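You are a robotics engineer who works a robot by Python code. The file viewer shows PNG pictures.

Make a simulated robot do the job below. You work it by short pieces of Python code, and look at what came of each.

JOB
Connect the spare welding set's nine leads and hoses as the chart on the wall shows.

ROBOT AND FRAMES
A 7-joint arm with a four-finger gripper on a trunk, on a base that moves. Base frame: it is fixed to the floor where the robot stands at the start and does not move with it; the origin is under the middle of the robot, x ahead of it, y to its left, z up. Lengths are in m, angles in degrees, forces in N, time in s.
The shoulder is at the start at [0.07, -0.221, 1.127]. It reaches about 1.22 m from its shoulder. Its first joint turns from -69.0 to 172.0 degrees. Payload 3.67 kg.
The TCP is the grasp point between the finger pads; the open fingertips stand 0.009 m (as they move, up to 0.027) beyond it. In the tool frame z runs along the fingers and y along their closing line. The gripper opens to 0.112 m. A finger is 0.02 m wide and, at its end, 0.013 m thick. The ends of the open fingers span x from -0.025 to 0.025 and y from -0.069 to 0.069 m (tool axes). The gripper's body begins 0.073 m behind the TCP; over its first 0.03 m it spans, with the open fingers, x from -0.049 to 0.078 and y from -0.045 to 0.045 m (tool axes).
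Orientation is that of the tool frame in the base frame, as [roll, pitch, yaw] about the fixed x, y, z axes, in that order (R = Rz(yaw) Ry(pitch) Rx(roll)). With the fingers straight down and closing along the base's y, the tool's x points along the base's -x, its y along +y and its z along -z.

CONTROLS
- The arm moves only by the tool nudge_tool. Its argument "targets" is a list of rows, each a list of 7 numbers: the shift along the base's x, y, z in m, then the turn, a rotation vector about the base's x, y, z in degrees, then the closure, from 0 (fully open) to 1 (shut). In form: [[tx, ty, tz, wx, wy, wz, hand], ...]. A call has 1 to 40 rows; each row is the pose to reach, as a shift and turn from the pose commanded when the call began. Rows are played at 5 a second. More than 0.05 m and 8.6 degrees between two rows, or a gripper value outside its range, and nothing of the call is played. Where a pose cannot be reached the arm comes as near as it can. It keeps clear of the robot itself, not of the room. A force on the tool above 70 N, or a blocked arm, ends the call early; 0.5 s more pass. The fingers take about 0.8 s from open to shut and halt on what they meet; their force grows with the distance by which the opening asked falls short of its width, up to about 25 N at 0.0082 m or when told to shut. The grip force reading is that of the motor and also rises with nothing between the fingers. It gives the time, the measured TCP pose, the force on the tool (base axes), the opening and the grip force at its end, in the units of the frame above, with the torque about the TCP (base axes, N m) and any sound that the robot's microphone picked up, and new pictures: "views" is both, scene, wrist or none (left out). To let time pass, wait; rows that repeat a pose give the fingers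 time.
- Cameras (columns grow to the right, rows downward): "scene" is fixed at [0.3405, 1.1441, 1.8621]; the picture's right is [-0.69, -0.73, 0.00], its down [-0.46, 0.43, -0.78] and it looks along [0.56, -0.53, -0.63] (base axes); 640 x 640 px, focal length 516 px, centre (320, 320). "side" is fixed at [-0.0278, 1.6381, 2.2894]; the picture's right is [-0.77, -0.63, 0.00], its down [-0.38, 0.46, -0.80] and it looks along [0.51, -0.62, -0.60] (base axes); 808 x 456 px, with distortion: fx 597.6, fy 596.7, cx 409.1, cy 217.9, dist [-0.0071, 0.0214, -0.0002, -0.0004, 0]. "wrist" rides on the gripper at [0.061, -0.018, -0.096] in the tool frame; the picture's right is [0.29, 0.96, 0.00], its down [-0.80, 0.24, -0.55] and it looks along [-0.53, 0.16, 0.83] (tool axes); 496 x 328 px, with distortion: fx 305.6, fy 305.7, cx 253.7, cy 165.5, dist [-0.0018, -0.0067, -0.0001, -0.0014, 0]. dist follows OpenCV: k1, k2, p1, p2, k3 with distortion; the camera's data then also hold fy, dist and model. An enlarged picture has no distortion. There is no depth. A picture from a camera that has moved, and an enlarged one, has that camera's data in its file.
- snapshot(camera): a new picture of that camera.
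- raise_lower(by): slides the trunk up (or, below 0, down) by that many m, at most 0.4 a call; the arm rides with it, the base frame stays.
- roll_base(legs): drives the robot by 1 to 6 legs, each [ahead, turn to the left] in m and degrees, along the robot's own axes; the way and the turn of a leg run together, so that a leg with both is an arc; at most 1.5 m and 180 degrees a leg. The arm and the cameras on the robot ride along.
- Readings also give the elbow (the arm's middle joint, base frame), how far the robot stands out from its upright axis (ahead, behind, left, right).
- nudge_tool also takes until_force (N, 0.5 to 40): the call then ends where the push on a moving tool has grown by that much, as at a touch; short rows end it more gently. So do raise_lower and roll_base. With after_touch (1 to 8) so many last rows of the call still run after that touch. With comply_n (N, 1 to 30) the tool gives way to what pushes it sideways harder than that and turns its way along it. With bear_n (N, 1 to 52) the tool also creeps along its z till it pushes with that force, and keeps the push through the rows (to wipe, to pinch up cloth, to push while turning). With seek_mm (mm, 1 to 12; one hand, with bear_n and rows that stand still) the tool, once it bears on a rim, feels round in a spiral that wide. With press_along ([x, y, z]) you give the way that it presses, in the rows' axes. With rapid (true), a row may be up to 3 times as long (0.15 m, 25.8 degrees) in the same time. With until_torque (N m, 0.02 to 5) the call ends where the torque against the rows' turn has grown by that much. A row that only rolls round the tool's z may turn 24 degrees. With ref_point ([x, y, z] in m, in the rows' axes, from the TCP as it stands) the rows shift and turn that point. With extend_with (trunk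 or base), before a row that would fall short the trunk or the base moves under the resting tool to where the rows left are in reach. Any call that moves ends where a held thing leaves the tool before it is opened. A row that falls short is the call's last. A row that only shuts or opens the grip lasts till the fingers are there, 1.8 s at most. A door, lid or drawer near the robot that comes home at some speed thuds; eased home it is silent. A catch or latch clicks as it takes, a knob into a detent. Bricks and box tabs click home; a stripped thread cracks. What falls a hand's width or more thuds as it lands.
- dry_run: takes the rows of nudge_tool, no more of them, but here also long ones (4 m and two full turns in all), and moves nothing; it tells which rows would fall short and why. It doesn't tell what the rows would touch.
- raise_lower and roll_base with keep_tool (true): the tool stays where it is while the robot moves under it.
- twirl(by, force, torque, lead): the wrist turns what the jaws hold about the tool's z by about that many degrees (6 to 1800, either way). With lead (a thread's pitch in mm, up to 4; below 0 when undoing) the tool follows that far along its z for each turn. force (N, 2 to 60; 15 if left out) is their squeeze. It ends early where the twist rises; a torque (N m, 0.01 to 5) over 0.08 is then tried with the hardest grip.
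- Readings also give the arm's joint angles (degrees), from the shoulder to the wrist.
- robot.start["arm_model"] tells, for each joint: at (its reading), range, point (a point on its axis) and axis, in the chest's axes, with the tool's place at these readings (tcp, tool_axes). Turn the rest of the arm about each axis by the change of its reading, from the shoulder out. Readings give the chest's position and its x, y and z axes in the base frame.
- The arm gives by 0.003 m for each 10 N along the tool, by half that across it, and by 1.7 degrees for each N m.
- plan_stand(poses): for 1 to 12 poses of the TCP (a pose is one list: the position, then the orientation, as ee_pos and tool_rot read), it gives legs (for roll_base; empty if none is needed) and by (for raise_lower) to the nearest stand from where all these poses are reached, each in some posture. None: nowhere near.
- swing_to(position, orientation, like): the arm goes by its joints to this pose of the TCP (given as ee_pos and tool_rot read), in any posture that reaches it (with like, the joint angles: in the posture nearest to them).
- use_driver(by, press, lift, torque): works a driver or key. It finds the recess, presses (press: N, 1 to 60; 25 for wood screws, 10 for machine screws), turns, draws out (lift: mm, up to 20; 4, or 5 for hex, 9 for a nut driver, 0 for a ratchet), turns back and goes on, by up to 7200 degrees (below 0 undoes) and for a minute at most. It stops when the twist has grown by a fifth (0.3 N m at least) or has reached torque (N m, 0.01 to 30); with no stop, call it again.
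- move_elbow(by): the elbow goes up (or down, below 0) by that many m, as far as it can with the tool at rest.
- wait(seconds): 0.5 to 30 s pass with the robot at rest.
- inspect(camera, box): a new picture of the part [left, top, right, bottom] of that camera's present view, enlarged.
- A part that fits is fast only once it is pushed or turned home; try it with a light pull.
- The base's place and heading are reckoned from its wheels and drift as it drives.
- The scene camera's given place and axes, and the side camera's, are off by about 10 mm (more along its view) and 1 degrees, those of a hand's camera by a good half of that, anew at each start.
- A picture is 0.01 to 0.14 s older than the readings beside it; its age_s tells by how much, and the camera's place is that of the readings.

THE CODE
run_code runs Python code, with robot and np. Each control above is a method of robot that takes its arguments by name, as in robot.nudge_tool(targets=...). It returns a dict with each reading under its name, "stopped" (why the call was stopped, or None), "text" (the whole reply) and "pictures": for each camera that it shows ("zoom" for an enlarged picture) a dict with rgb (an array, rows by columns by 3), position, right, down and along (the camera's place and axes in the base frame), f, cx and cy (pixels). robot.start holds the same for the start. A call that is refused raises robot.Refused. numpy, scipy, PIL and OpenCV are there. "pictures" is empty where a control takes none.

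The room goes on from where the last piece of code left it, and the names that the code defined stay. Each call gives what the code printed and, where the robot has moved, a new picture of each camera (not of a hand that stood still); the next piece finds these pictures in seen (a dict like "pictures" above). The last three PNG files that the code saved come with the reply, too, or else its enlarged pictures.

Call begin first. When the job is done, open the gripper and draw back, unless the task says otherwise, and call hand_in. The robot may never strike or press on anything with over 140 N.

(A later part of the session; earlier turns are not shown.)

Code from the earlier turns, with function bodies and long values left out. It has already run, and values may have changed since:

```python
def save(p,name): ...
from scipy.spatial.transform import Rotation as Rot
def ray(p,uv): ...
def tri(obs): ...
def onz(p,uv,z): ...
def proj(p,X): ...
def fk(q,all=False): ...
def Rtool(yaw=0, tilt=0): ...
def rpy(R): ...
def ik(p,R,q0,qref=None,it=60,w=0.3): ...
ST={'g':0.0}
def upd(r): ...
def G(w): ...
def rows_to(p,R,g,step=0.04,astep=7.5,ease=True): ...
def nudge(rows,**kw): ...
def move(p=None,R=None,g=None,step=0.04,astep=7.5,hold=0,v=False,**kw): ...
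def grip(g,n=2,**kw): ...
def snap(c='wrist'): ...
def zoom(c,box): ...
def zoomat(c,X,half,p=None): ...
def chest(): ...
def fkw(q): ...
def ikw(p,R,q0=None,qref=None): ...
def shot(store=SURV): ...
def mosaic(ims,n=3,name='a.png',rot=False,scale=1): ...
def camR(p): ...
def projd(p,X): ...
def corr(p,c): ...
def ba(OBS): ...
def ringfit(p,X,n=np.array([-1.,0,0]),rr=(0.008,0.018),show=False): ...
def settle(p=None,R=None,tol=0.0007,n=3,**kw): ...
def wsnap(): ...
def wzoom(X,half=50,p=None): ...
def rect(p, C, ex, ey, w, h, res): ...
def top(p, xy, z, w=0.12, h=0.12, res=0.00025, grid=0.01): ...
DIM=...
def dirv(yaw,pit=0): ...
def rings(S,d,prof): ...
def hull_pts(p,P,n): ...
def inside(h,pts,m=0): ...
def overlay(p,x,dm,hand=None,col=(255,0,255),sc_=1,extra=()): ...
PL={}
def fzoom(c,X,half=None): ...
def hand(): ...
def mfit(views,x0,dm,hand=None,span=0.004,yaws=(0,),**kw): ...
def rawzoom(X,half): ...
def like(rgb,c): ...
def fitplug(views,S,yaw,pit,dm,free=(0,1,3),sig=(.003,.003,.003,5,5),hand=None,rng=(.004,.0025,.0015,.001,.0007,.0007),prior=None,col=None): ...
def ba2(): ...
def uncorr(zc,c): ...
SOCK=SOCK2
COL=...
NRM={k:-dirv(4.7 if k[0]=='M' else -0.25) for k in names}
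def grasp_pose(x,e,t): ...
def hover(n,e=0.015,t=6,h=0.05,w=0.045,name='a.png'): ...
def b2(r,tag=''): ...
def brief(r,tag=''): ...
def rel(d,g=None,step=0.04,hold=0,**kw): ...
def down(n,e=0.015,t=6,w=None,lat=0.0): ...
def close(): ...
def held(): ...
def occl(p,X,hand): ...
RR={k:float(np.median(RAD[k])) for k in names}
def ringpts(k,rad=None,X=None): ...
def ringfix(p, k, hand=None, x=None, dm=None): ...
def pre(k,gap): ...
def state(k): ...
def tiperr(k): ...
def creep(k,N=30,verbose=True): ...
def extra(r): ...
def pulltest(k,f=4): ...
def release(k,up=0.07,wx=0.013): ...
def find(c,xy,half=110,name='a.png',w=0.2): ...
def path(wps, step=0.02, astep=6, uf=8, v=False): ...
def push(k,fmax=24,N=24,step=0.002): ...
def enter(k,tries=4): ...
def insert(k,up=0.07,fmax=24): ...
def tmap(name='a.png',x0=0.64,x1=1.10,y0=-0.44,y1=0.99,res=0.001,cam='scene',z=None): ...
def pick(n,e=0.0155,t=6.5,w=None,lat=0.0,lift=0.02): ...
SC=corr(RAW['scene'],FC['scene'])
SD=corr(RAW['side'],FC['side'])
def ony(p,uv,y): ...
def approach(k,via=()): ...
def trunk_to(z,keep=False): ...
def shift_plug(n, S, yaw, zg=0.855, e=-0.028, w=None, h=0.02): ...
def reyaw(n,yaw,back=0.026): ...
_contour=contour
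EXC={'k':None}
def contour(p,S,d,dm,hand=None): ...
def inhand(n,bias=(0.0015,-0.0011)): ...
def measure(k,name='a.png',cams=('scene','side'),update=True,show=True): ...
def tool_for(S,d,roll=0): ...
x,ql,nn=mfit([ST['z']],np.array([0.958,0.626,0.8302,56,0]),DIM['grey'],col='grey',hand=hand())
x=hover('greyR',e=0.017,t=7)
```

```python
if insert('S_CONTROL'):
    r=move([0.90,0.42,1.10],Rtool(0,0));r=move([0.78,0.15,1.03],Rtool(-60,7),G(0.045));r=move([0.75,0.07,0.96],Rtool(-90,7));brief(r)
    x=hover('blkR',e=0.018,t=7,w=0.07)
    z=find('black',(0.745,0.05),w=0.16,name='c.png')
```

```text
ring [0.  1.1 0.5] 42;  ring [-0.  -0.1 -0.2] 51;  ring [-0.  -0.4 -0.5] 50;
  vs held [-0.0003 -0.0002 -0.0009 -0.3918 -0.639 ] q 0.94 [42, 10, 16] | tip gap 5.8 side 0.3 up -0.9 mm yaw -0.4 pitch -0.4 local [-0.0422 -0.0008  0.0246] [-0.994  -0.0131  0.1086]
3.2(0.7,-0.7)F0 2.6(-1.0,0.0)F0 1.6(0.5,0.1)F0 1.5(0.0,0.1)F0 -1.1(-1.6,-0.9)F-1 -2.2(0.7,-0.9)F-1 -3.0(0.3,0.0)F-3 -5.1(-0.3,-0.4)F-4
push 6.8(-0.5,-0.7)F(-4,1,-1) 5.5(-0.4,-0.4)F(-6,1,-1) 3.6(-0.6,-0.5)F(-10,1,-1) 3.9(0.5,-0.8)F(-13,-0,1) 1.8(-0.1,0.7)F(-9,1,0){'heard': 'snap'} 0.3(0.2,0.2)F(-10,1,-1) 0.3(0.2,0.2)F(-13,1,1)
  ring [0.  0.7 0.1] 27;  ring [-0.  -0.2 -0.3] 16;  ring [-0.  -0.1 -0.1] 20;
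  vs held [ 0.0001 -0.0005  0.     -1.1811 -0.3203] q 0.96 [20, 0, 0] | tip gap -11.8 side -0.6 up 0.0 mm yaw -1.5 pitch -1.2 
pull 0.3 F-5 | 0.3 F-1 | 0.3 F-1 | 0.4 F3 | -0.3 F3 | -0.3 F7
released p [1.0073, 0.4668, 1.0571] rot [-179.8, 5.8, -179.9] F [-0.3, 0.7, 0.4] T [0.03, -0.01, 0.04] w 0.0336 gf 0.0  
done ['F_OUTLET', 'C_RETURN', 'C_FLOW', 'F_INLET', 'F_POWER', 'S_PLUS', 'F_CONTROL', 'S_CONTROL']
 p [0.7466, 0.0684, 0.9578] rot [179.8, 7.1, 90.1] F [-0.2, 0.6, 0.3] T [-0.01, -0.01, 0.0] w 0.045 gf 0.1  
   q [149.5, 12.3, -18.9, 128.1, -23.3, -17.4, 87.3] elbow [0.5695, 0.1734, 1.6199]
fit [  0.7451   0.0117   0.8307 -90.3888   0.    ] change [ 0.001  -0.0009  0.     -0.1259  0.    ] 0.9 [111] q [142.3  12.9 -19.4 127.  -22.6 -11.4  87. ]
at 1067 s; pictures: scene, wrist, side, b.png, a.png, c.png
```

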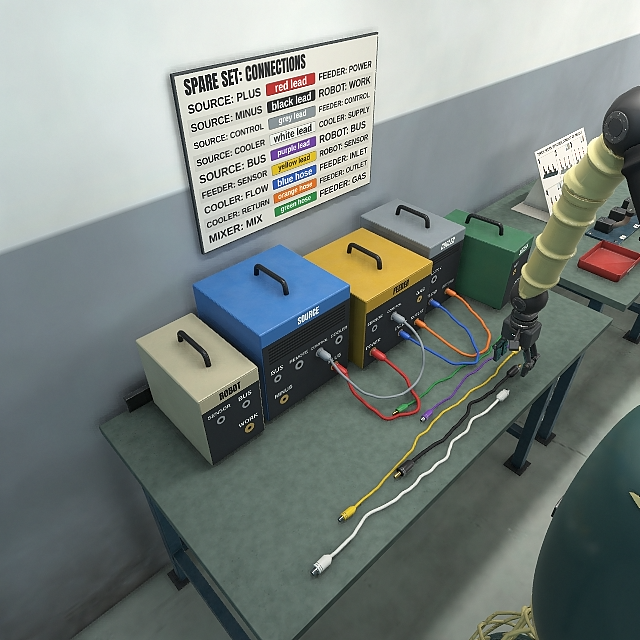

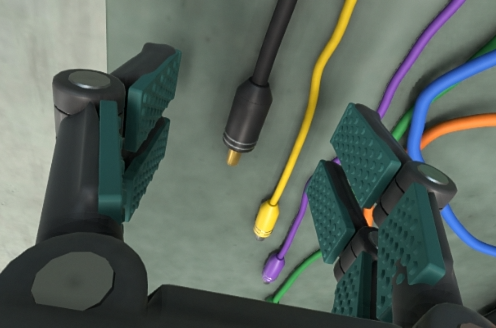

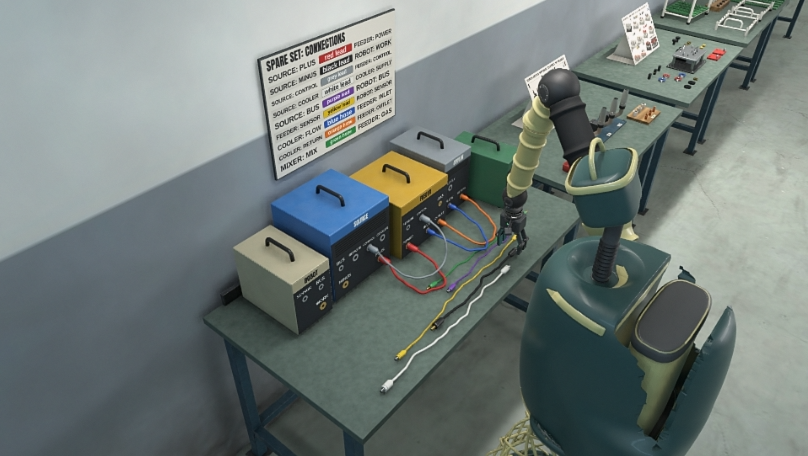

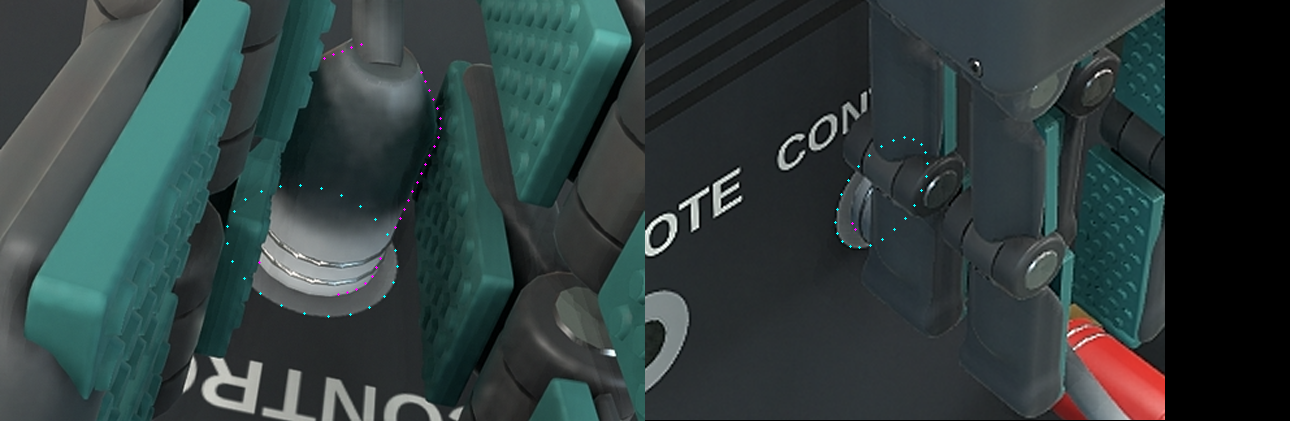

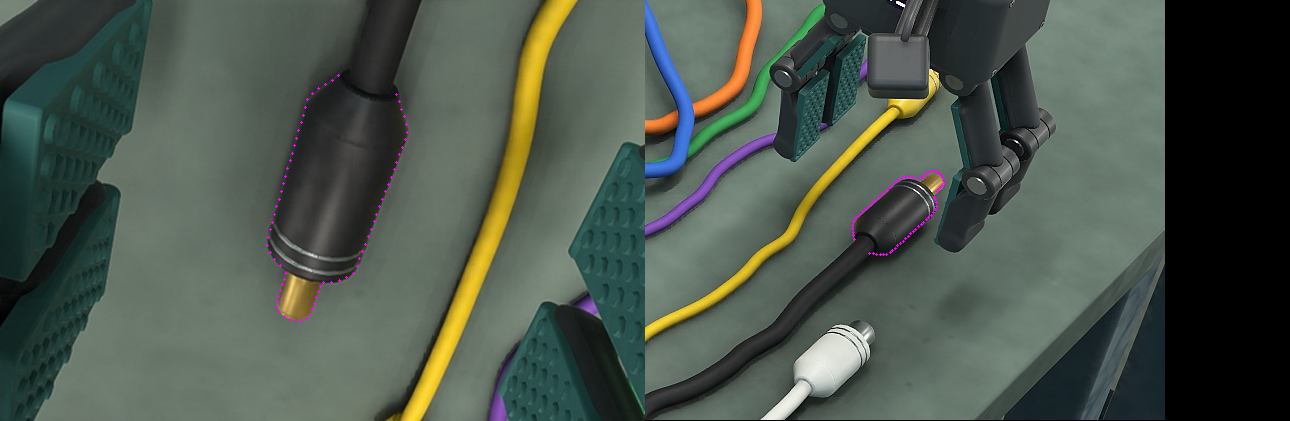

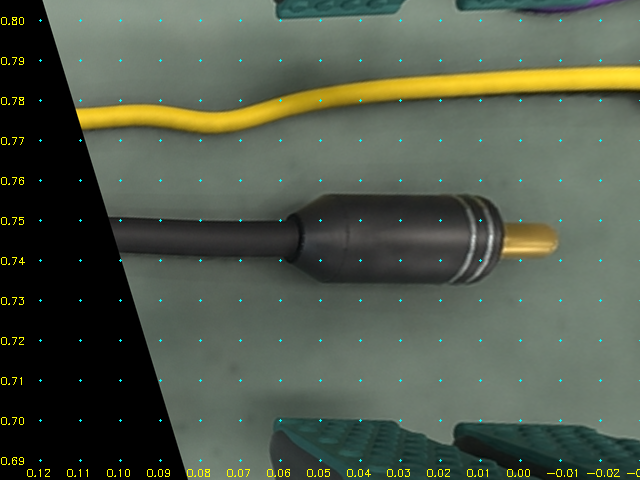

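```python
def repose(p,R,j3=50):
    qr=np.array([120,45,j3,110,-80,-65,0.]);best=None
    for j7 in(-100,0,100):
        qr[6]=j7;q,e,P=ikw(p,R,qr,qr)
        if best is None or e<best[1]-1e-4:best=(q,e,P)
    q,e,P=best;print('plan',q.round(0),round(e,4),P[3].round(2))
    r=upd(robot.swing_to(position=[float(v) for v in p],orientation=[float(v) for v in rpy(R)],like=[float(v) for v in q]));brief(r)
r=move([0.78,0.07,1.10],Rtool(-90,7));repose([0.78,0.07,1.10],Rtool(-90,7))
x=hover('blkR',e=0.018,t=7,w=0.05)
reyaw('blkR',-86,0.028)
pick('blkR',e=0.018,t=7,w=0.032,lat=-0.001)
```

```text
plan [143.  73.  45. 123. -81. -93. 131.] 0.0 [ 0.39 -0.19  1.32]
 p [0.7803, 0.0708, 1.1004] rot [179.9, 6.8, 89.9] F [0.4, -0.4, 0.4] T [0.0, -0.01, 0.03] w 0.071 gf 0.0  
   q [146.4, 72.4, 40.9, 122.3, -79.8, -91.6, 130.4] elbow [0.3892, -0.186, 1.3348]
fit [  0.7448   0.0138   0.8307 -90.1306   0.    ] change [-0.0003  0.0021  0.      0.2582  0.    ] 0.84 [105] q [131.6  77.   32.7 126.5 -97.7 -76.6 135. ]
touch p [0.7431, 0.0591, 0.85] rot [180.0, 7.2, 93.9] F [-0.4, -0.2, 0.8] T [0.01, 0.05, 0.02] w 0.0317 gf 0.3 STOP:stopped in row 8: the force on the tool changed by as much as was aske 
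rest p [0.7431, 0.0591, 0.85] rot [180.0, 7.2, 93.9] F [-0.67, -0.54, 1.37] T [-0.01, 0.06, 0.01] w 0.0317 gf 0.8  
off [ 0.0005 -0.0003 -0.0003]
closed p [0.7416, 0.0592, 0.8504] rot [180.0, 7.2, 93.9] F [-0.08, -0.05, 1.28] T [0.01, 0.06, -0.01] w 0.022 gf 25.3  
local [-0.0428  0.0021  0.0253] [-0.9921  0.0017  0.1253]
lifted p [0.741, 0.061, 0.871] rot [179.9, 7.2, 93.9] F [-0.8, 0.0, -0.8] T [-0.02, 0.0, 0.03] w 0.022 gf 24.9
at 1087 s; pictures: scene, wrist, side, a.png
```

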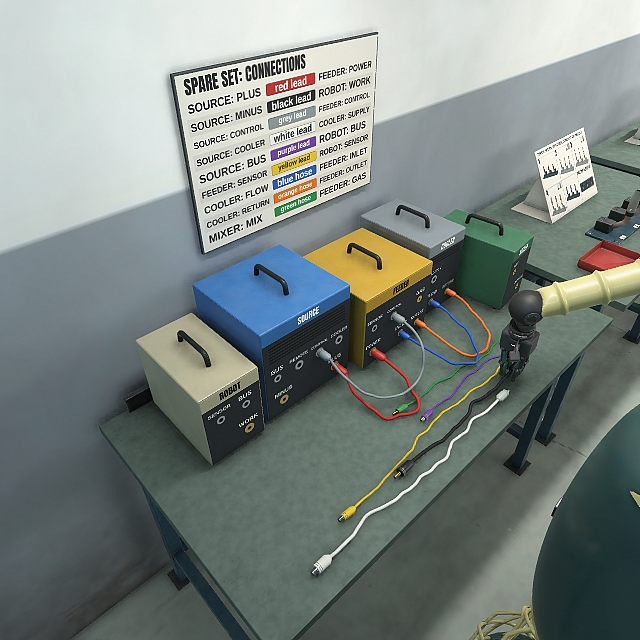

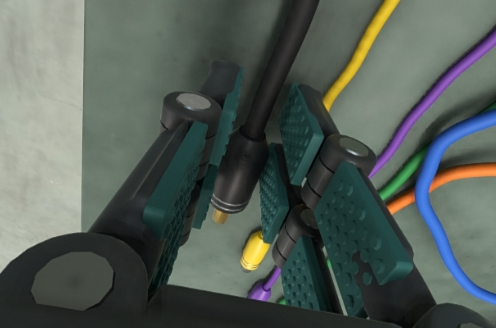

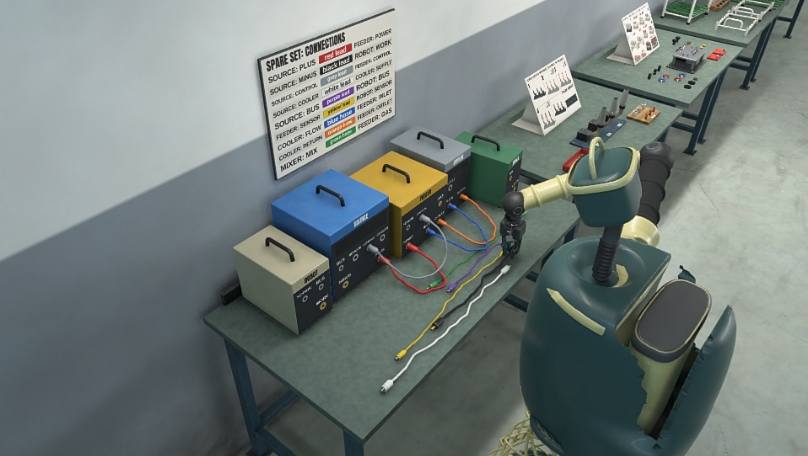

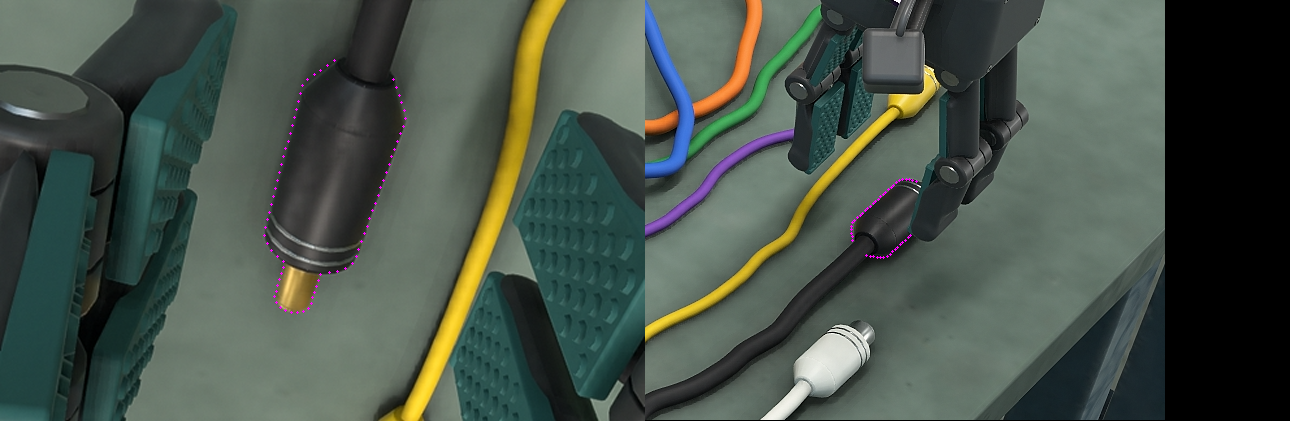

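```python
R=Rtool(-88,7)
r=path([((0.745,0.09,0.99),R),((0.75,0.2,1.12),R),((0.755,0.27,1.17),R)]);brief(r)
r=trunk_to(1.365)
r=path([((0.77,0.38,1.37),R),((0.83,0.6,1.37),Rtool(-60,7)),((0.86,0.815,1.37),Rtool(-50,7))],v=True)
r=upd(robot.wait(seconds=3))
```

```text
p [0.7557, 0.2711, 1.1684] rot [-180.0, 6.8, 91.7] F [0.2, -1.0, -0.2] T [-0.01, 0.01, -0.02] w 0.022 gf 24.7  
   q [144.3, 52.4, 51.8, 128.4, -64.4, -84.6, 148.7] elbow [0.4876, -0.0918, 1.4681]
trunk p [0.7549, 0.2723, 1.3317] rot [-180.0, 7.0, 91.7] F [1.0, -0.5, -1.7] T [-0.07, 0.0, -0.02] w 0.022 gf 24.7  
 p [0.7715, 0.3798, 1.3693] rot [179.7, 6.8, 92.1] F [-1.1, -0.4, -1.2] T [-0.09, -0.01, -0.03] w 0.022 gf 24.7  
   q [142.7, 39.2, 57.9, 123.6, -57.2, -81.3, 154.1] elbow [0.5469, -0.0092, 1.689]
 p [0.8281, 0.5977, 1.3712] rot [-179.9, 7.1, 119.7] F [0.6, 0.1, -0.9] T [-0.11, -0.06, 0.03] w 0.022 gf 24.3  
   q [133.0, 16.3, 68.8, 107.1, -56.4, -79.2, 136.2] elbow [0.6619, 0.1782, 1.7051]
 p [0.8625, 0.8176, 1.3706] rot [179.8, 6.9, 130.0] F [-0.3, -0.6, -1.7] T [-0.06, -0.07, -0.01] w 0.022 gf 24.8  
   q [127.4, -6.4, 73.6, 82.5, -55.2, -82.0, 127.3] elbow [0.7052, 0.3815, 1.6695]
at 1142 s; pictures: scene, wrist, side
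```

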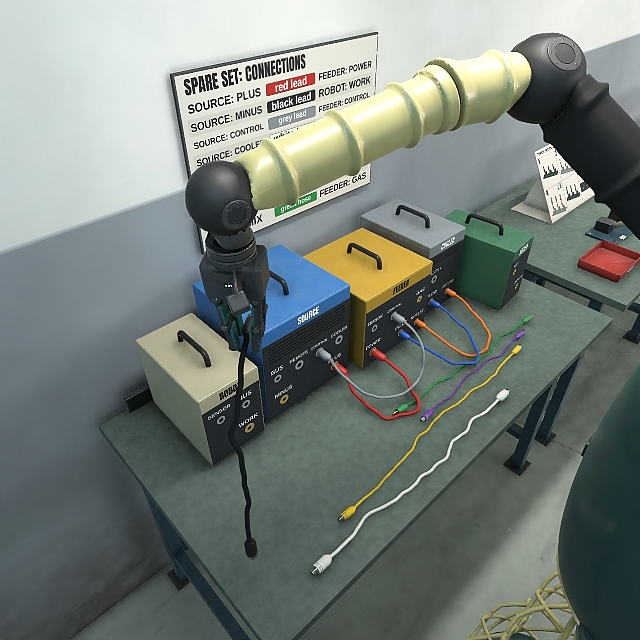

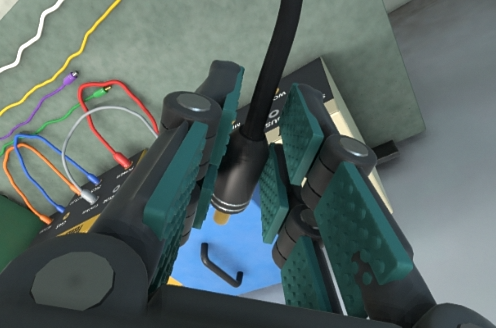

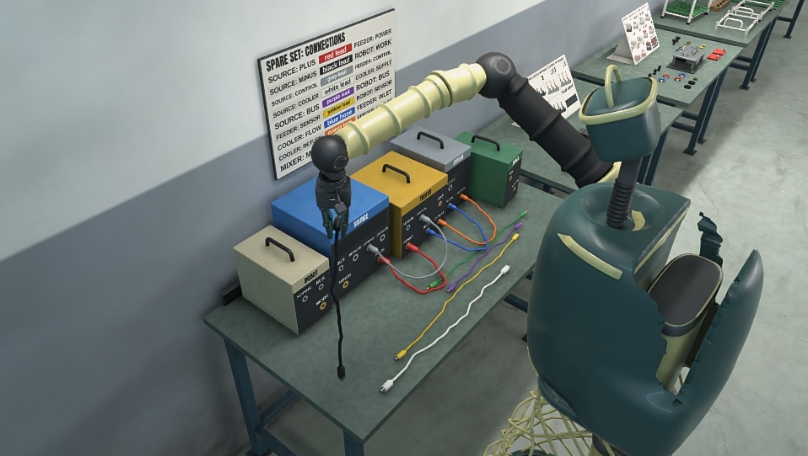

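```python
print(tri([(SC,(252,560)),(SD,(342,381))]))
R=Rtool(-55,7)
r=path([((0.855,0.81,1.30),R),((0.885,0.754,1.26),R),((0.922,0.695,1.20),R),((0.96,0.635,1.12),R),((0.975,0.60,1.05),Rtool(-45,7))]);b2(r)
r=trunk_to(1.18,keep=True);brief(r)
approach('S_MINUS',[((0.985,0.595,0.98),Rtool(-25,7)),((0.99,0.593,0.93),Rtool(0,7))])
```

```text
(array([0.7815, 0.9174, 0.9179]), [np.float64(0.00011524951565786685), np.float64(0.00011524951565822514)])
 p [0.975, 0.6008, 1.049] rot [-179.9, 7.4, 134.9] F [0.5, 0.2, 0.0] T [-0.01, 0.06, -0.03] w 0.022 gf 25.2  
trunk p [0.9751, 0.6012, 1.0502] rot [-179.9, 7.4, 134.9] F [0.1, -0.3, -1.1] T [-0.03, 0.01, 0.01] w 0.022 gf 24.7  
 p [0.9751, 0.6012, 1.0502] rot [-179.9, 7.4, 134.9] F [0.1, -0.3, -1.1] T [-0.03, 0.01, 0.01] w 0.022 gf 24.7  
   q [120.2, 11.1, 61.1, 93.0, -66.8, -71.9, 113.6] elbow [0.7418, 0.22, 1.4285]
 p [1.0035, 0.5919, 0.893] rot [-179.7, 7.1, 179.8] F [-0.2, 0.2, -0.9] T [0.02, 0.01, -0.06] w 0.022 gf 25.2  
   q [107.6, 12.7, 58.9, 92.1, -79.5, -61.3, 71.6] elbow [0.7799, 0.2049, 1.3166]
  ring [0.  0.6 2.7] 63;  ring [0.  0.  0.1] 53;  ring [0.  0.1 0.1] 49;
  vs held [ 0.0006  0.0003  0.0004 -0.0545  5.6781] q 0.96 [34, 4, 21] | tip gap 11.7 side -1.4 up 1.5 mm yaw -0.0 pitch 5.6 local [-0.0419 -0.0003  0.0238] [-0.9996 -0.0015  0.0266]
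at 1175 s; pictures: scene, wrist, side, c.png
```

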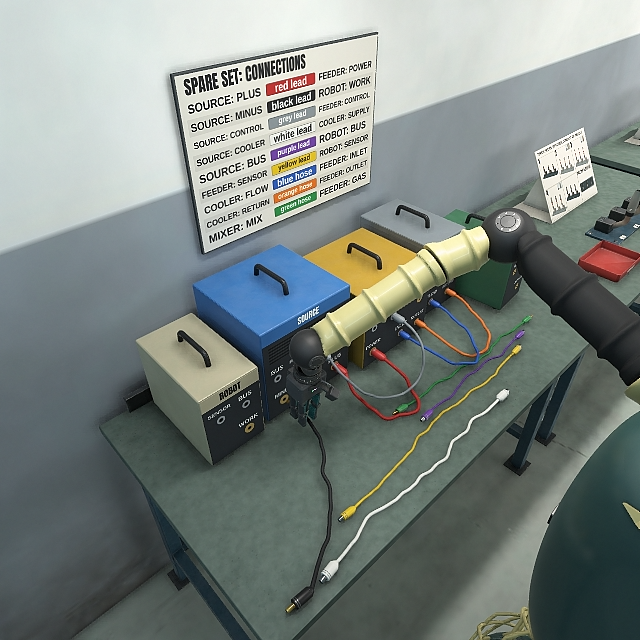

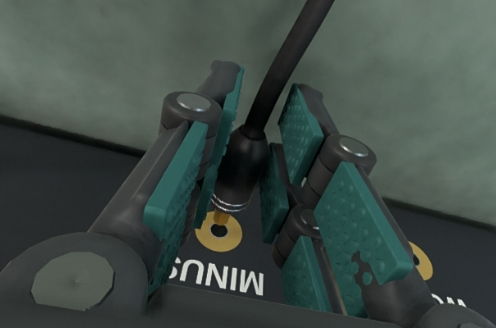

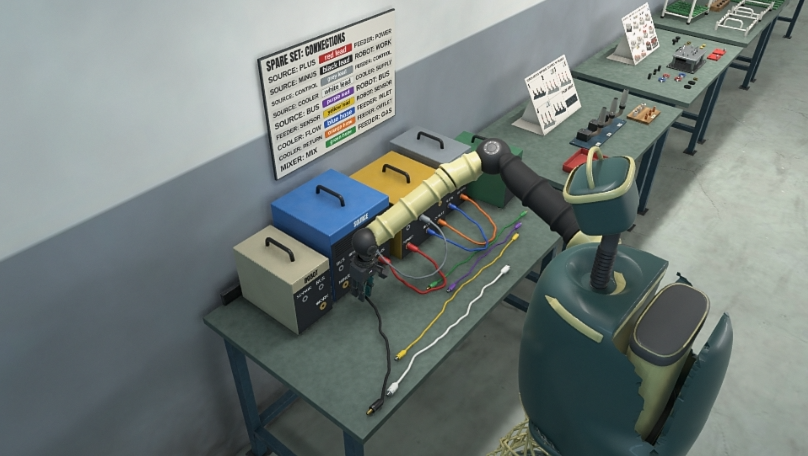

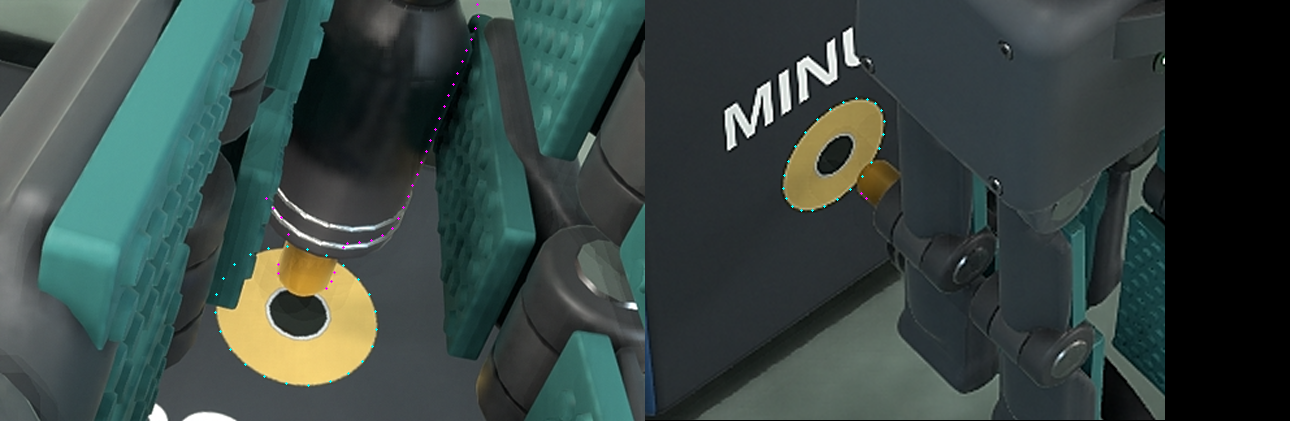

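```python
ST['Sl']=ST['Sl0'].copy();ST['dl']=ST['dl0'].copy();ST['roll']=18
_contour0=_contour
def _contour(p,S,d,dm,hand=None):
    pts,nn,X=_contour0(p,S,d,dm,hand)
    if ST.get('col')=='black' and EXC['k'] is not None:
        s=(X-S)@d;keep=(s>0.0005)|((s<-0.011)&(s>-dm[1]+0.002));return pts[keep],nn[keep],X[keep]
    return pts,nn,X
p,R=pre('S_MINUS',0.026);r=path([(p,R)]);r=settle(p,R,n=2);brief(r)
x=measure('S_MINUS')
```

```text
p [0.9924, 0.5868, 0.8951] rot [162.1, 7.0, 177.9] F [-0.3, 0.2, 0.0] T [0.03, 0.02, -0.04] w 0.022 gf 24.5  
   q [103.5, 22.4, 63.4, 98.1, -80.4, -48.4, 69.6] elbow [0.7639, 0.1171, 1.2821]
  ring [0.  0.9 1.6] 72;  ring [0.  0.3 0.5] 61;  ring [0.  0.6 0.8] 45;
  vs held [ 0.0003 -0.0002  0.0002 -0.4233  0.4931] q 1.0 [26, 38, 41] | tip gap 23.4 side -0.9 up 2.4 mm yaw -0.1 pitch 0.7 local [-0.0416 -0.0007  0.0239] [-0.9934 -0.0044  0.115 ]
at 1179 s; pictures: scene, wrist, side, a.png
```

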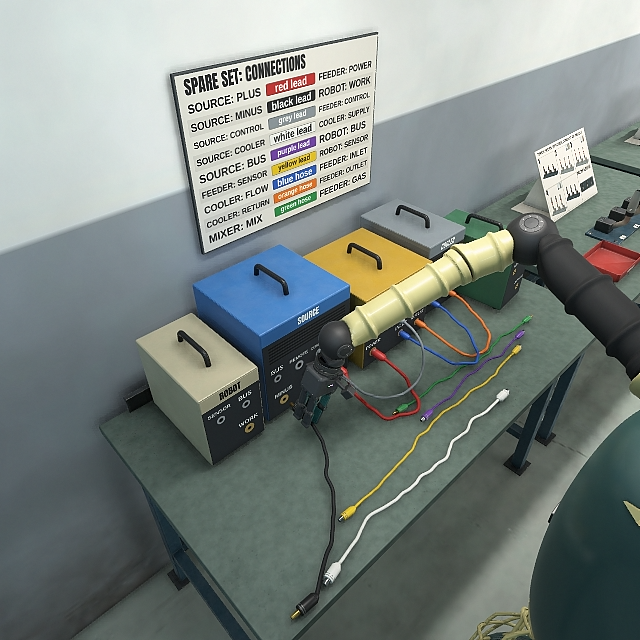

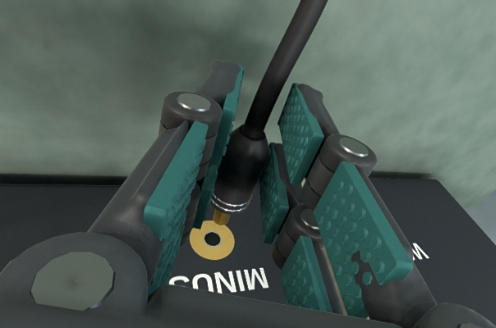

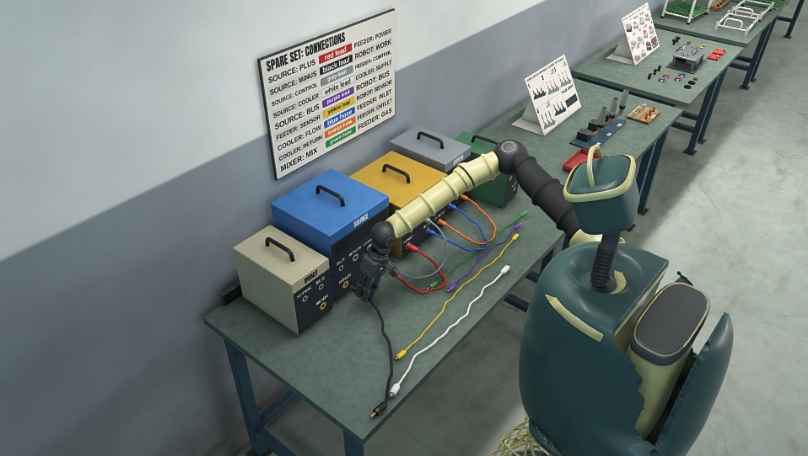

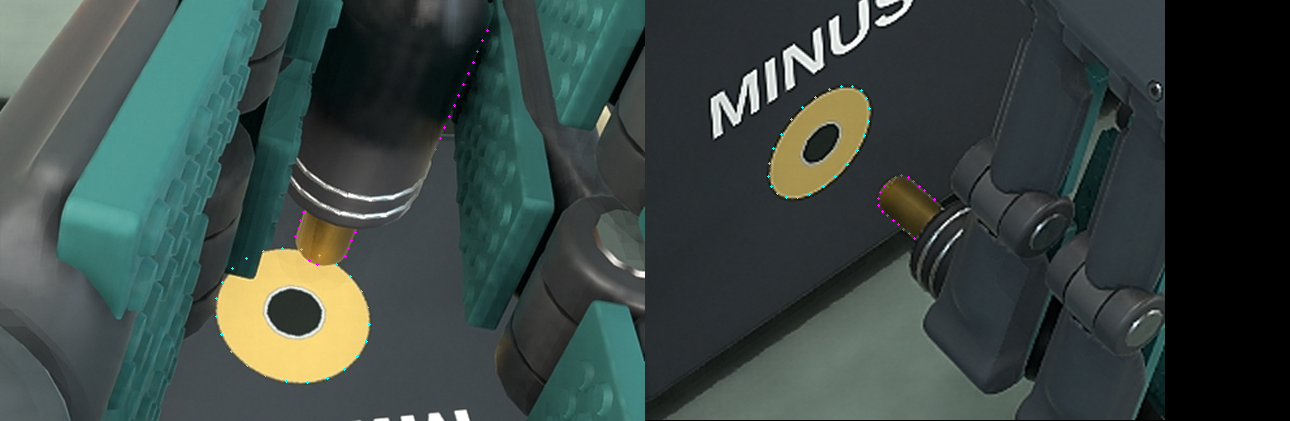

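```python
import inspect as _ins
def measure(k,name='a.png',cams=('scene','side'),update=True,show=True,free=(0,1,2,3,4)):
    c=ST['col'];dm=DIM[c];upd(robot.wait(seconds=0.5));x0=held();H=hand();d0=dirv(x0[3],x0[4])
    mid=(x0[:3]+SOCK[k])/2-d0*0.008
    V=[wzoom(mid,62)]+[fzoom(cc,mid) for cc in cams];V2=[];sh=[]
    for v in V:
        q,s,n=ringfix(v,k,H,x0,dm);V2.append(q);sh.append(s);print('  ring',None if s is None else (s*1000).round(1),n,end=';')
    g0=ST['Sl0']-ST['dl0']*0.02
    def prior(y):
        d=dirv(y[3],y[4]);g=(y[:3]-d*0.02-H[0])@H[1];dl=d@H[1]
        return np.array([(g[1]+0.0005)/0.0008,(g[2]-g0[2])/0.001,dl[1]/0.012,(dl[2]-ST['dl0'][2])/0.03])*2.5
    EXC['k']=k;res=[]
    try:
        for dx,dz in[(0,0),(-0.0015,0.001),(0.0015,-0.001),(0,0.002),(0,-0.002)]:
            x,ql,nn=fitplug(V2,x0[:3]+d0*dx+[0,0,dz],x0[3],x0[4],dm,free=free,sig=(.003,.002,.003,2,3),hand=H,prior=prior,col=c,rng=(.002,.0015,.001,.0008,.0006))
            res.append((ql*(nn[0]+1.5*sum(nn[1:])),x,ql,nn))
            if ql>0.9 and (len(nn)<2 or sum(nn[1:])>50):break
        _,x,ql,nn=max(res,key=lambda t:t[0]);d=dirv(x[3],x[4]);n=-NRM[k];tip=x[:3]+d*dm[4];e=tip-SOCK[k];e1=np.cross([0,0,1],n)
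        print('\n  vs held',(x-x0).round(4),'q',round(ql,2),nn,'| tip gap %.1f side %.1f up %.1f mm'%(-e@n*1000,e@e1*1000,e[2]*1000),'yaw %.1f pitch %.1f'%(x[3]-np.degrees(np.arctan2(n[1],n[0])),x[4]),end=' ')
        if update: ST['Sl']=H[1].T@(x[:3]-H[0]);ST['dl']=H[1].T@d;print('local',ST['Sl'],ST['dl'],end='')
        print()
        if show:
            ims=[overlay(V2[0],x,dm,H,sc_=1.3,extra=[ringpts(k)[::2]])]
            for v in V2[1:2]:
                u,w_=projd(v,mid)[0].astype(int);im=overlay(v,x,dm,H,sc_=2,extra=[ringpts(k)[::2]]);u=int(np.clip(2*u,260,im.shape[1]-260));w_=int(np.clip(2*w_,210,im.shape[0]-210));ims.append(im[w_-210:w_+210,u-260:u+260])
            mosaic(ims,2,name,scale=0.75)
    finally: EXC['k']=None
    ST['V']=V2
    return x
def enter(k,tries=4):
    n=-NRM[k]
    p,R=pre(k,0.008);r=settle(p,R,step=0.004,tol=0.001,n=2)
    x=measure(k,show=False,free=(0,1,2))
    for t in range(tries):
        r=creep(k);gap,lat=tiperr(k)
        if gap<-0.0022:return True
        r=rel(-n*0.005,step=0.002,hold=1);x=measure(k,show=False,free=(0,1,2))
    return False
def release(k,up=0.07,wx=0.013):
    n=-NRM[k];r=grip(G(2*DIM[ST['col']][0]+wx),3);u=-ST['R'][:,2];u=u-n*(u@n);u/=np.linalg.norm(u)
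    r=rel(-n*0.004+u*0.004,step=0.004);r=rel(-n*0.02+u*up,step=0.015,until_force=8);b2(r,'released')
def approach(k,via=(),gap=0.02):
    p,R=pre(k,gap);r=path(list(via)+[(p,R)])
    if r['stopped']:return False
    r=settle(p,R,n=2);brief(r);x=measure(k,name='c.png');return True
if insert('S_MINUS'):
    r=move([0.92,0.62,1.04],Rtool(0,0));r=move([0.78,0.80,1.0],Rtool(80,0),G(0.08));r=move([0.72,0.85,0.95],Rtool(100,0),hold=2);brief(r)
    z=find('black',(0.71,0.87))
```

```text
ring [ 0.   0.8 -0. ] 52;  ring [0.  0.1 0.1] 59;  ring [0.  0.1 0. ] 50;
  vs held [ 0.0008 -0.001   0.0004  0.      0.    ] q 1.0 [22, 24, 30] | tip gap 7.5 side -0.4 up 0.3 mm yaw -0.2 pitch -0.1 local [-0.0425 -0.0015  0.0233] [-0.9934 -0.0044  0.115 ]
4.9(-0.0,0.2)F0 3.1(-0.7,0.5)F-1 0.7(0.6,-0.4)F-0 1.5(-1.2,-0.1)F1 1.5(-1.2,-0.2)F-0 3.1(0.1,-0.1)F-1 0.2(0.8,-0.3)F0 -1.1(-0.1,-0.5)F-3 -3.6(-0.2,-0.4)F-2
push 13.4(0.5,-0.7)F(-3,-1,0) 12.7(-0.0,-1.2)F(-4,-2,-1) 9.4(-0.6,0.0)F(-4,-2,-1) 8.7(-1.0,0.3)F(-4,-1,-1) 6.2(-1.2,-0.4)F(-7,-0,-1) 5.8(-1.2,-0.4)F(-9,0,-1) 5.8(0.2,0.2)F(-14,-2,1) 5.4(0.2,0.1)F(-17,-1,1) 1.4(-0.2,-0.1)F(-14,1,-1) -0.9(-0.4,-0.7)F(-13,0,-1){'heard': 'snap'} -1.0(-0.5,-0.7)F(-19,-1,-1)
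  ring [0.  0.6 0.1] 28;  ring [0.  0.1 0.3] 21;  ring [0.  0.2 0.6] 20;
  vs held [ 0.      0.0011 -0.0004  0.3311 -0.3705] q 0.95 [6] | tip gap -19.0 side 0.7 up -1.5 mm yaw 0.3 pitch -1.1 
pull -1.0 F-12 | -1.0 F-8 | -0.9 F-1 | -0.9 F3 | -0.9 F5
released p [1.0095, 0.5651, 0.9656] rot [162.2, 6.1, 177.8] F [-0.6, 0.1, -0.5] T [-0.01, 0.01, -0.01] w 0.0354 gf 0.0  
done ['F_OUTLET', 'C_RETURN', 'C_FLOW', 'F_INLET', 'F_POWER', 'S_PLUS', 'F_CONTROL', 'S_CONTROL', 'S_MINUS']
 p [0.7197, 0.8478, 0.9492] rot [-179.8, -0.2, -79.9] F [-0.1, 0.76, -0.39] T [0.01, 0.05, 0.0] w 0.0804 gf 0.0  
   q [105.3, -7.9, 76.6, 101.3, -77.6, -72.4, 3.0] elbow [0.7861, 0.3968, 1.31]
at 1215 s; pictures: scene, wrist, side, b.png, a.png
```

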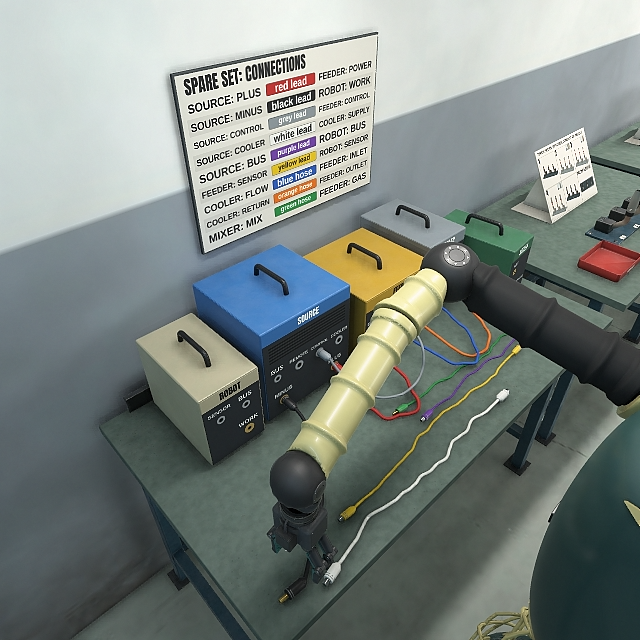

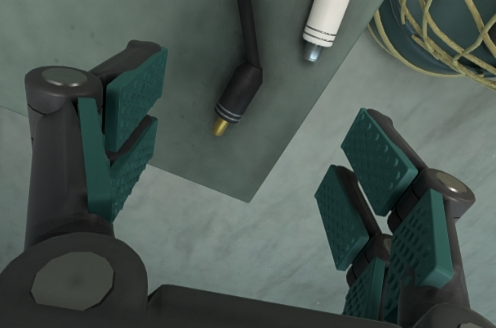

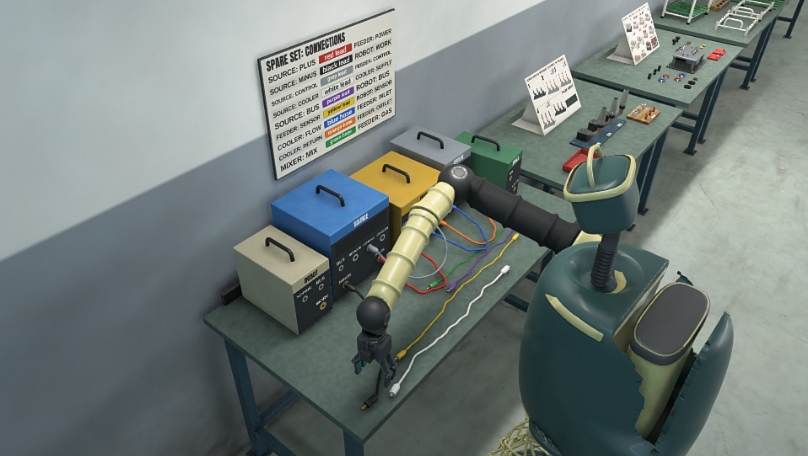

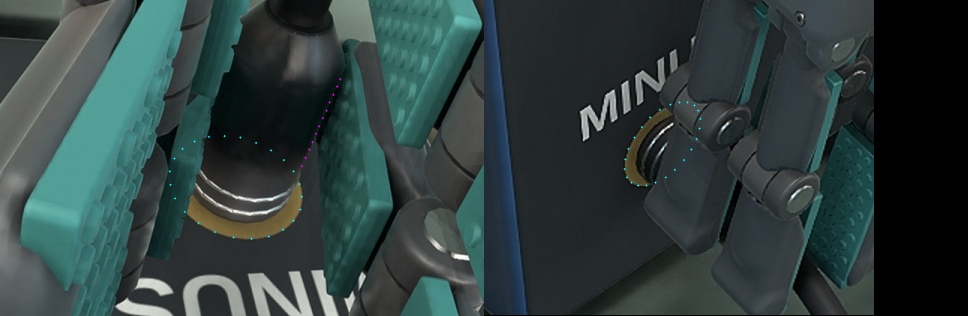

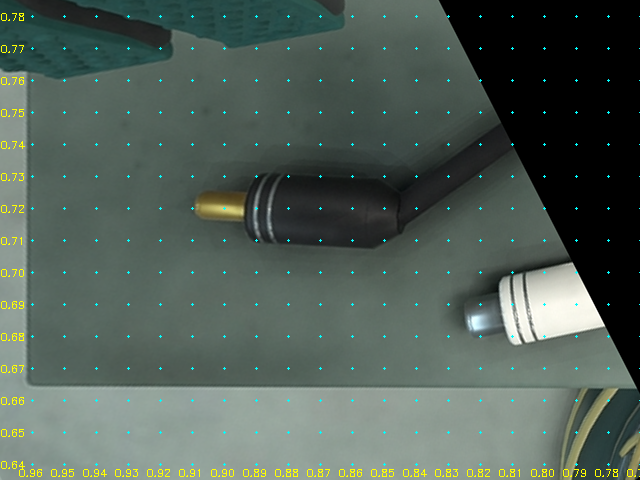

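```python
x,ql,nn=mfit([ST['z']],np.array([0.72,0.891,0.8307,88,0]),DIM['black'],col='black',hand=hand());print(x,ql,nn);PL['blkL']=x
x=hover('blkL',e=0.018,t=7,w=0.05)
reyaw('blkL',x[3]+13,0.028)
if pick('blkL',e=0.018,t=7,w=0.036):
    ST['roll']=20
    approach('R_WORK',[((0.76,0.86,0.93),Rtool(90,7)),((0.86,0.85,0.94),Rtool(55,7)),((0.94,0.77,0.92),Rtool(15,7))],gap=0.026)
```

```text
[ 0.7204  0.8889  0.8307 88.0536  0.    ] 0.9388894439262901 [84]
fit [ 0.7207  0.8892  0.8307 87.6823  0.    ] change [ 0.0003  0.0003  0.     -0.3713  0.    ] 0.83 [57] q [102.5  -5.4  73.4 104.7 -84.2 -63.2  17.5]
touch p [0.7214, 0.8448, 0.8511] rot [179.8, 7.1, -79.1] F [0.4, -0.2, -0.5] T [0.03, -0.03, 0.0] w 0.0363 gf 0.1 STOP:stopped in row 7: the force on the tool changed by as much as was aske 
rest p [0.7214, 0.8448, 0.8512] rot [179.8, 7.1, -79.1] F [0.27, 0.62, 0.55] T [-0.01, 0.0, 0.0] w 0.0363 gf 0.1  
off [-0.0015  0.001   0.0009]
closed p [0.7196, 0.8445, 0.8501] rot [179.8, 7.1, -79.0] F [0.47, -0.94, 0.88] T [-0.05, 0.0, 0.05] w 0.0211 gf 24.3  
local [-0.0417 -0.0034  0.0247] [-0.9923 -0.006   0.1236]
lifted p [0.7227, 0.8446, 0.8711] rot [179.8, 7.1, -79.0] F [0.4, -0.3, -1.7] T [-0.04, -0.06, 0.06] w 0.0211 gf 24.3  
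 p [0.9777, 0.7085, 0.8926] rot [160.2, 6.5, 177.7] F [-0.2, 0.1, 0.4] T [0.04, 0.01, 0.04] w 0.0217 gf 24.4  
   q [100.6, 12.1, 67.1, 92.8, -81.9, -48.4, 76.6] elbow [0.7938, 0.2099, 1.2654]
  ring [ 0.   0.9 -0.7] 65;  ring [0.  0.1 0.3] 67;  ring [0.  0.3 0.7] 46;
  vs held [ 0.004  -0.0001 -0.      0.1846 -0.3943] q 0.99 [22, 35, 40] | tip gap 22.4 side 0.7 up -0.6 mm yaw 0.5 pitch -0.6 local [-0.0442 -0.0007  0.0241] [-0.9914  0.0007  0.1311]
at 1245 s; pictures: scene, wrist, side, a.png, c.png
```

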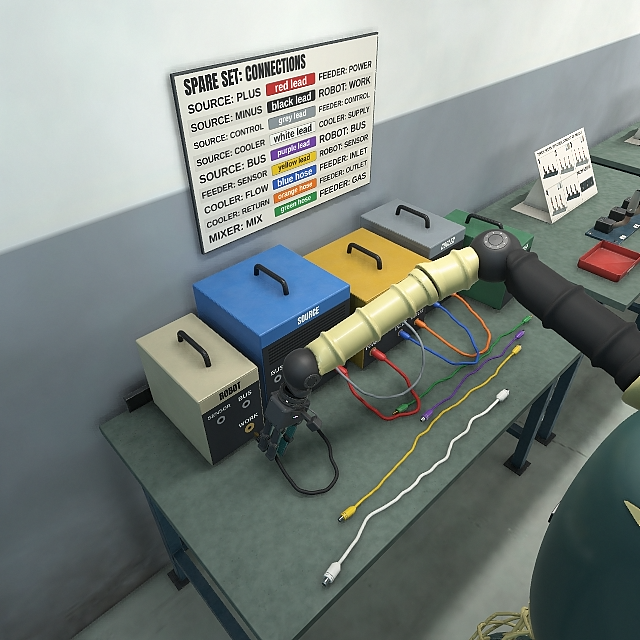

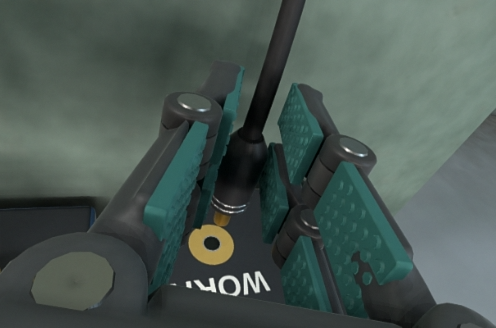

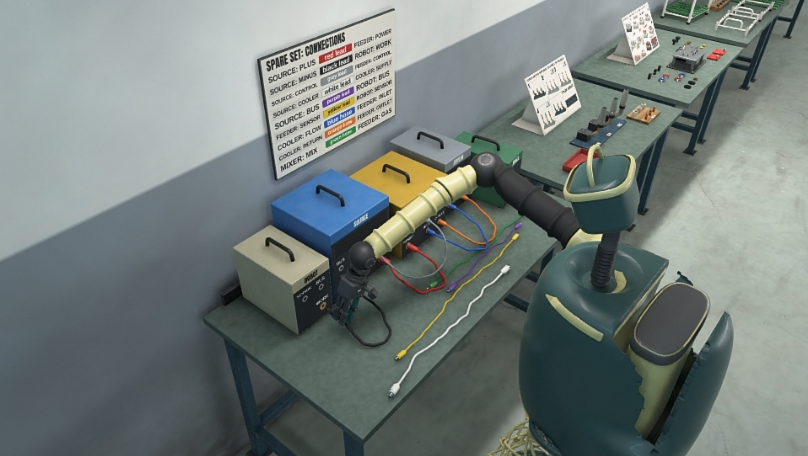

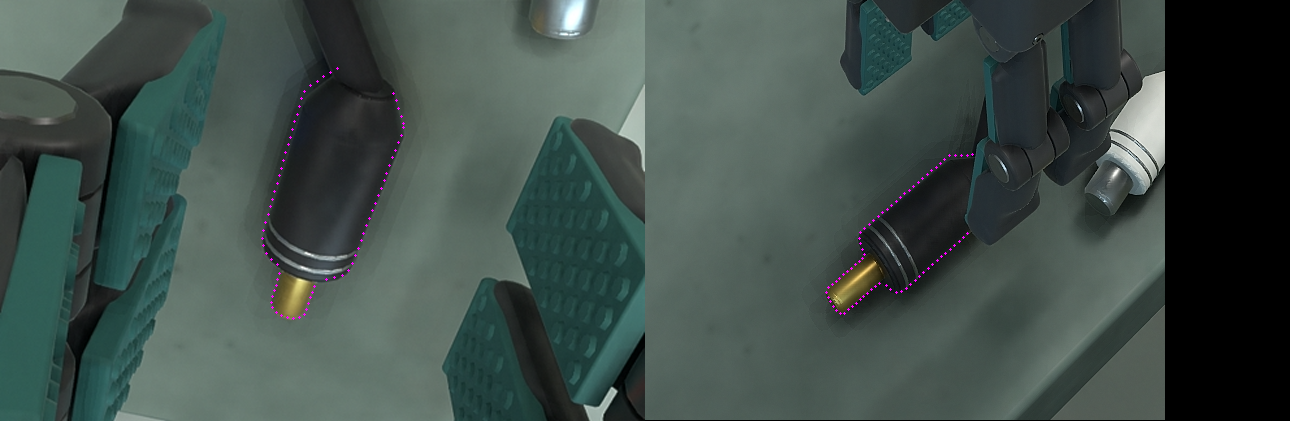

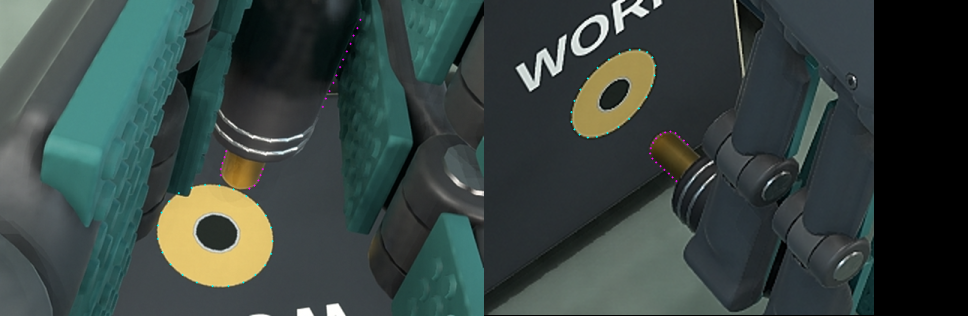

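```python
if insert('R_WORK'):
    r=move([0.90,0.62,1.08],Rtool(0,0));r=move([0.85,0.3,1.10],Rtool(0,0));r=move([0.78,-0.12,1.08],Rtool(0,0),hold=1);brief(r)
    tmap()
```

```text
ring [-0.  -0.   1.3] 48;  ring [0.  0.  0.2] 61;  ring [0. 0. 0.] 47;
  vs held [-0.      0.0002  0.0001  0.      0.    ] q 1.0 [20, 19, 26] | tip gap 7.6 side -0.7 up 1.9 mm yaw -0.0 pitch 0.3 local [-0.0442 -0.0004  0.0241] [-0.9914  0.0007  0.1311]
3.9(-0.1,1.8)F-1 3.8(0.4,2.0)F-0 1.9(-0.8,-0.1)F0 1.9(-0.8,-0.1)F-0 1.9(-0.8,-0.1)F1 0.7(0.9,-1.1)F0 0.6(1.0,-0.6)F-1 0.5(1.0,-0.6)F-1 1.7(0.5,0.8)F0 1.3(0.2,0.1)F-0 0.1(-1.5,0.4)F1 -1.2(0.4,0.1)F-0 -2.3(0.1,-0.6)F-0 -3.9(0.3,-0.4)F-2
push 13.7(-0.9,-0.3)F(-5,1,-1) 10.9(0.2,0.3)F(-4,1,-1) 8.7(0.1,-1.1)F(-4,-1,-1) 8.5(0.1,0.1)F(-5,-2,-3) 6.7(1.1,-0.2)F(-7,0,-1) 6.4(0.6,0.2)F(-10,-0,-1) 4.5(1.3,0.9)F(-14,-1,-1) 1.7(0.2,0.0)F(-13,-1,-1){'heard': 'snap'} 1.2(0.3,0.0)F(-13,-1,-1) 0.7(-0.3,0.2)F(-16,-1,-0)
  ring [ 0.   0.4 -0.3] 29;  ring [-0.  -0.1  0.2] 24;  ring [-0.  -0.4 -0.3] 27;
  vs held [-0.     -0.0001  0.0004 -0.1444  0.2652] q 0.92 [4] | tip gap -17.3 side -0.4 up 0.6 mm yaw 0.1 pitch -0.1 
pull 0.7 F-7 | 0.8 F-3 | 0.8 F1 | 0.5 F3 | 0.5 F3 | 0.6 F7
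released p [0.9912, 0.6817, 0.9621] rot [159.6, 7.2, 177.2] F [0.1, 0.2, 0.2] T [0.01, 0.0, -0.01] w 0.0353 gf 0.1  
done ['F_OUTLET', 'C_RETURN', 'C_FLOW', 'F_INLET', 'F_POWER', 'S_PLUS', 'F_CONTROL', 'S_CONTROL', 'S_MINUS', 'R_WORK']
 p [0.7778, -0.1154, 1.0805] rot [-179.7, -0.2, 179.7] F [0.9, 0.2, 0.0] T [0.02, -0.01, 0.0] w 0.0353 gf 0.1  
   q [135.2, 87.5, 56.7, 106.8, -85.2, -101.1, 16.9] elbow [0.3169, -0.2137, 1.2102]
at 1286 s; pictures: scene, wrist, side, b.png, a.png
```

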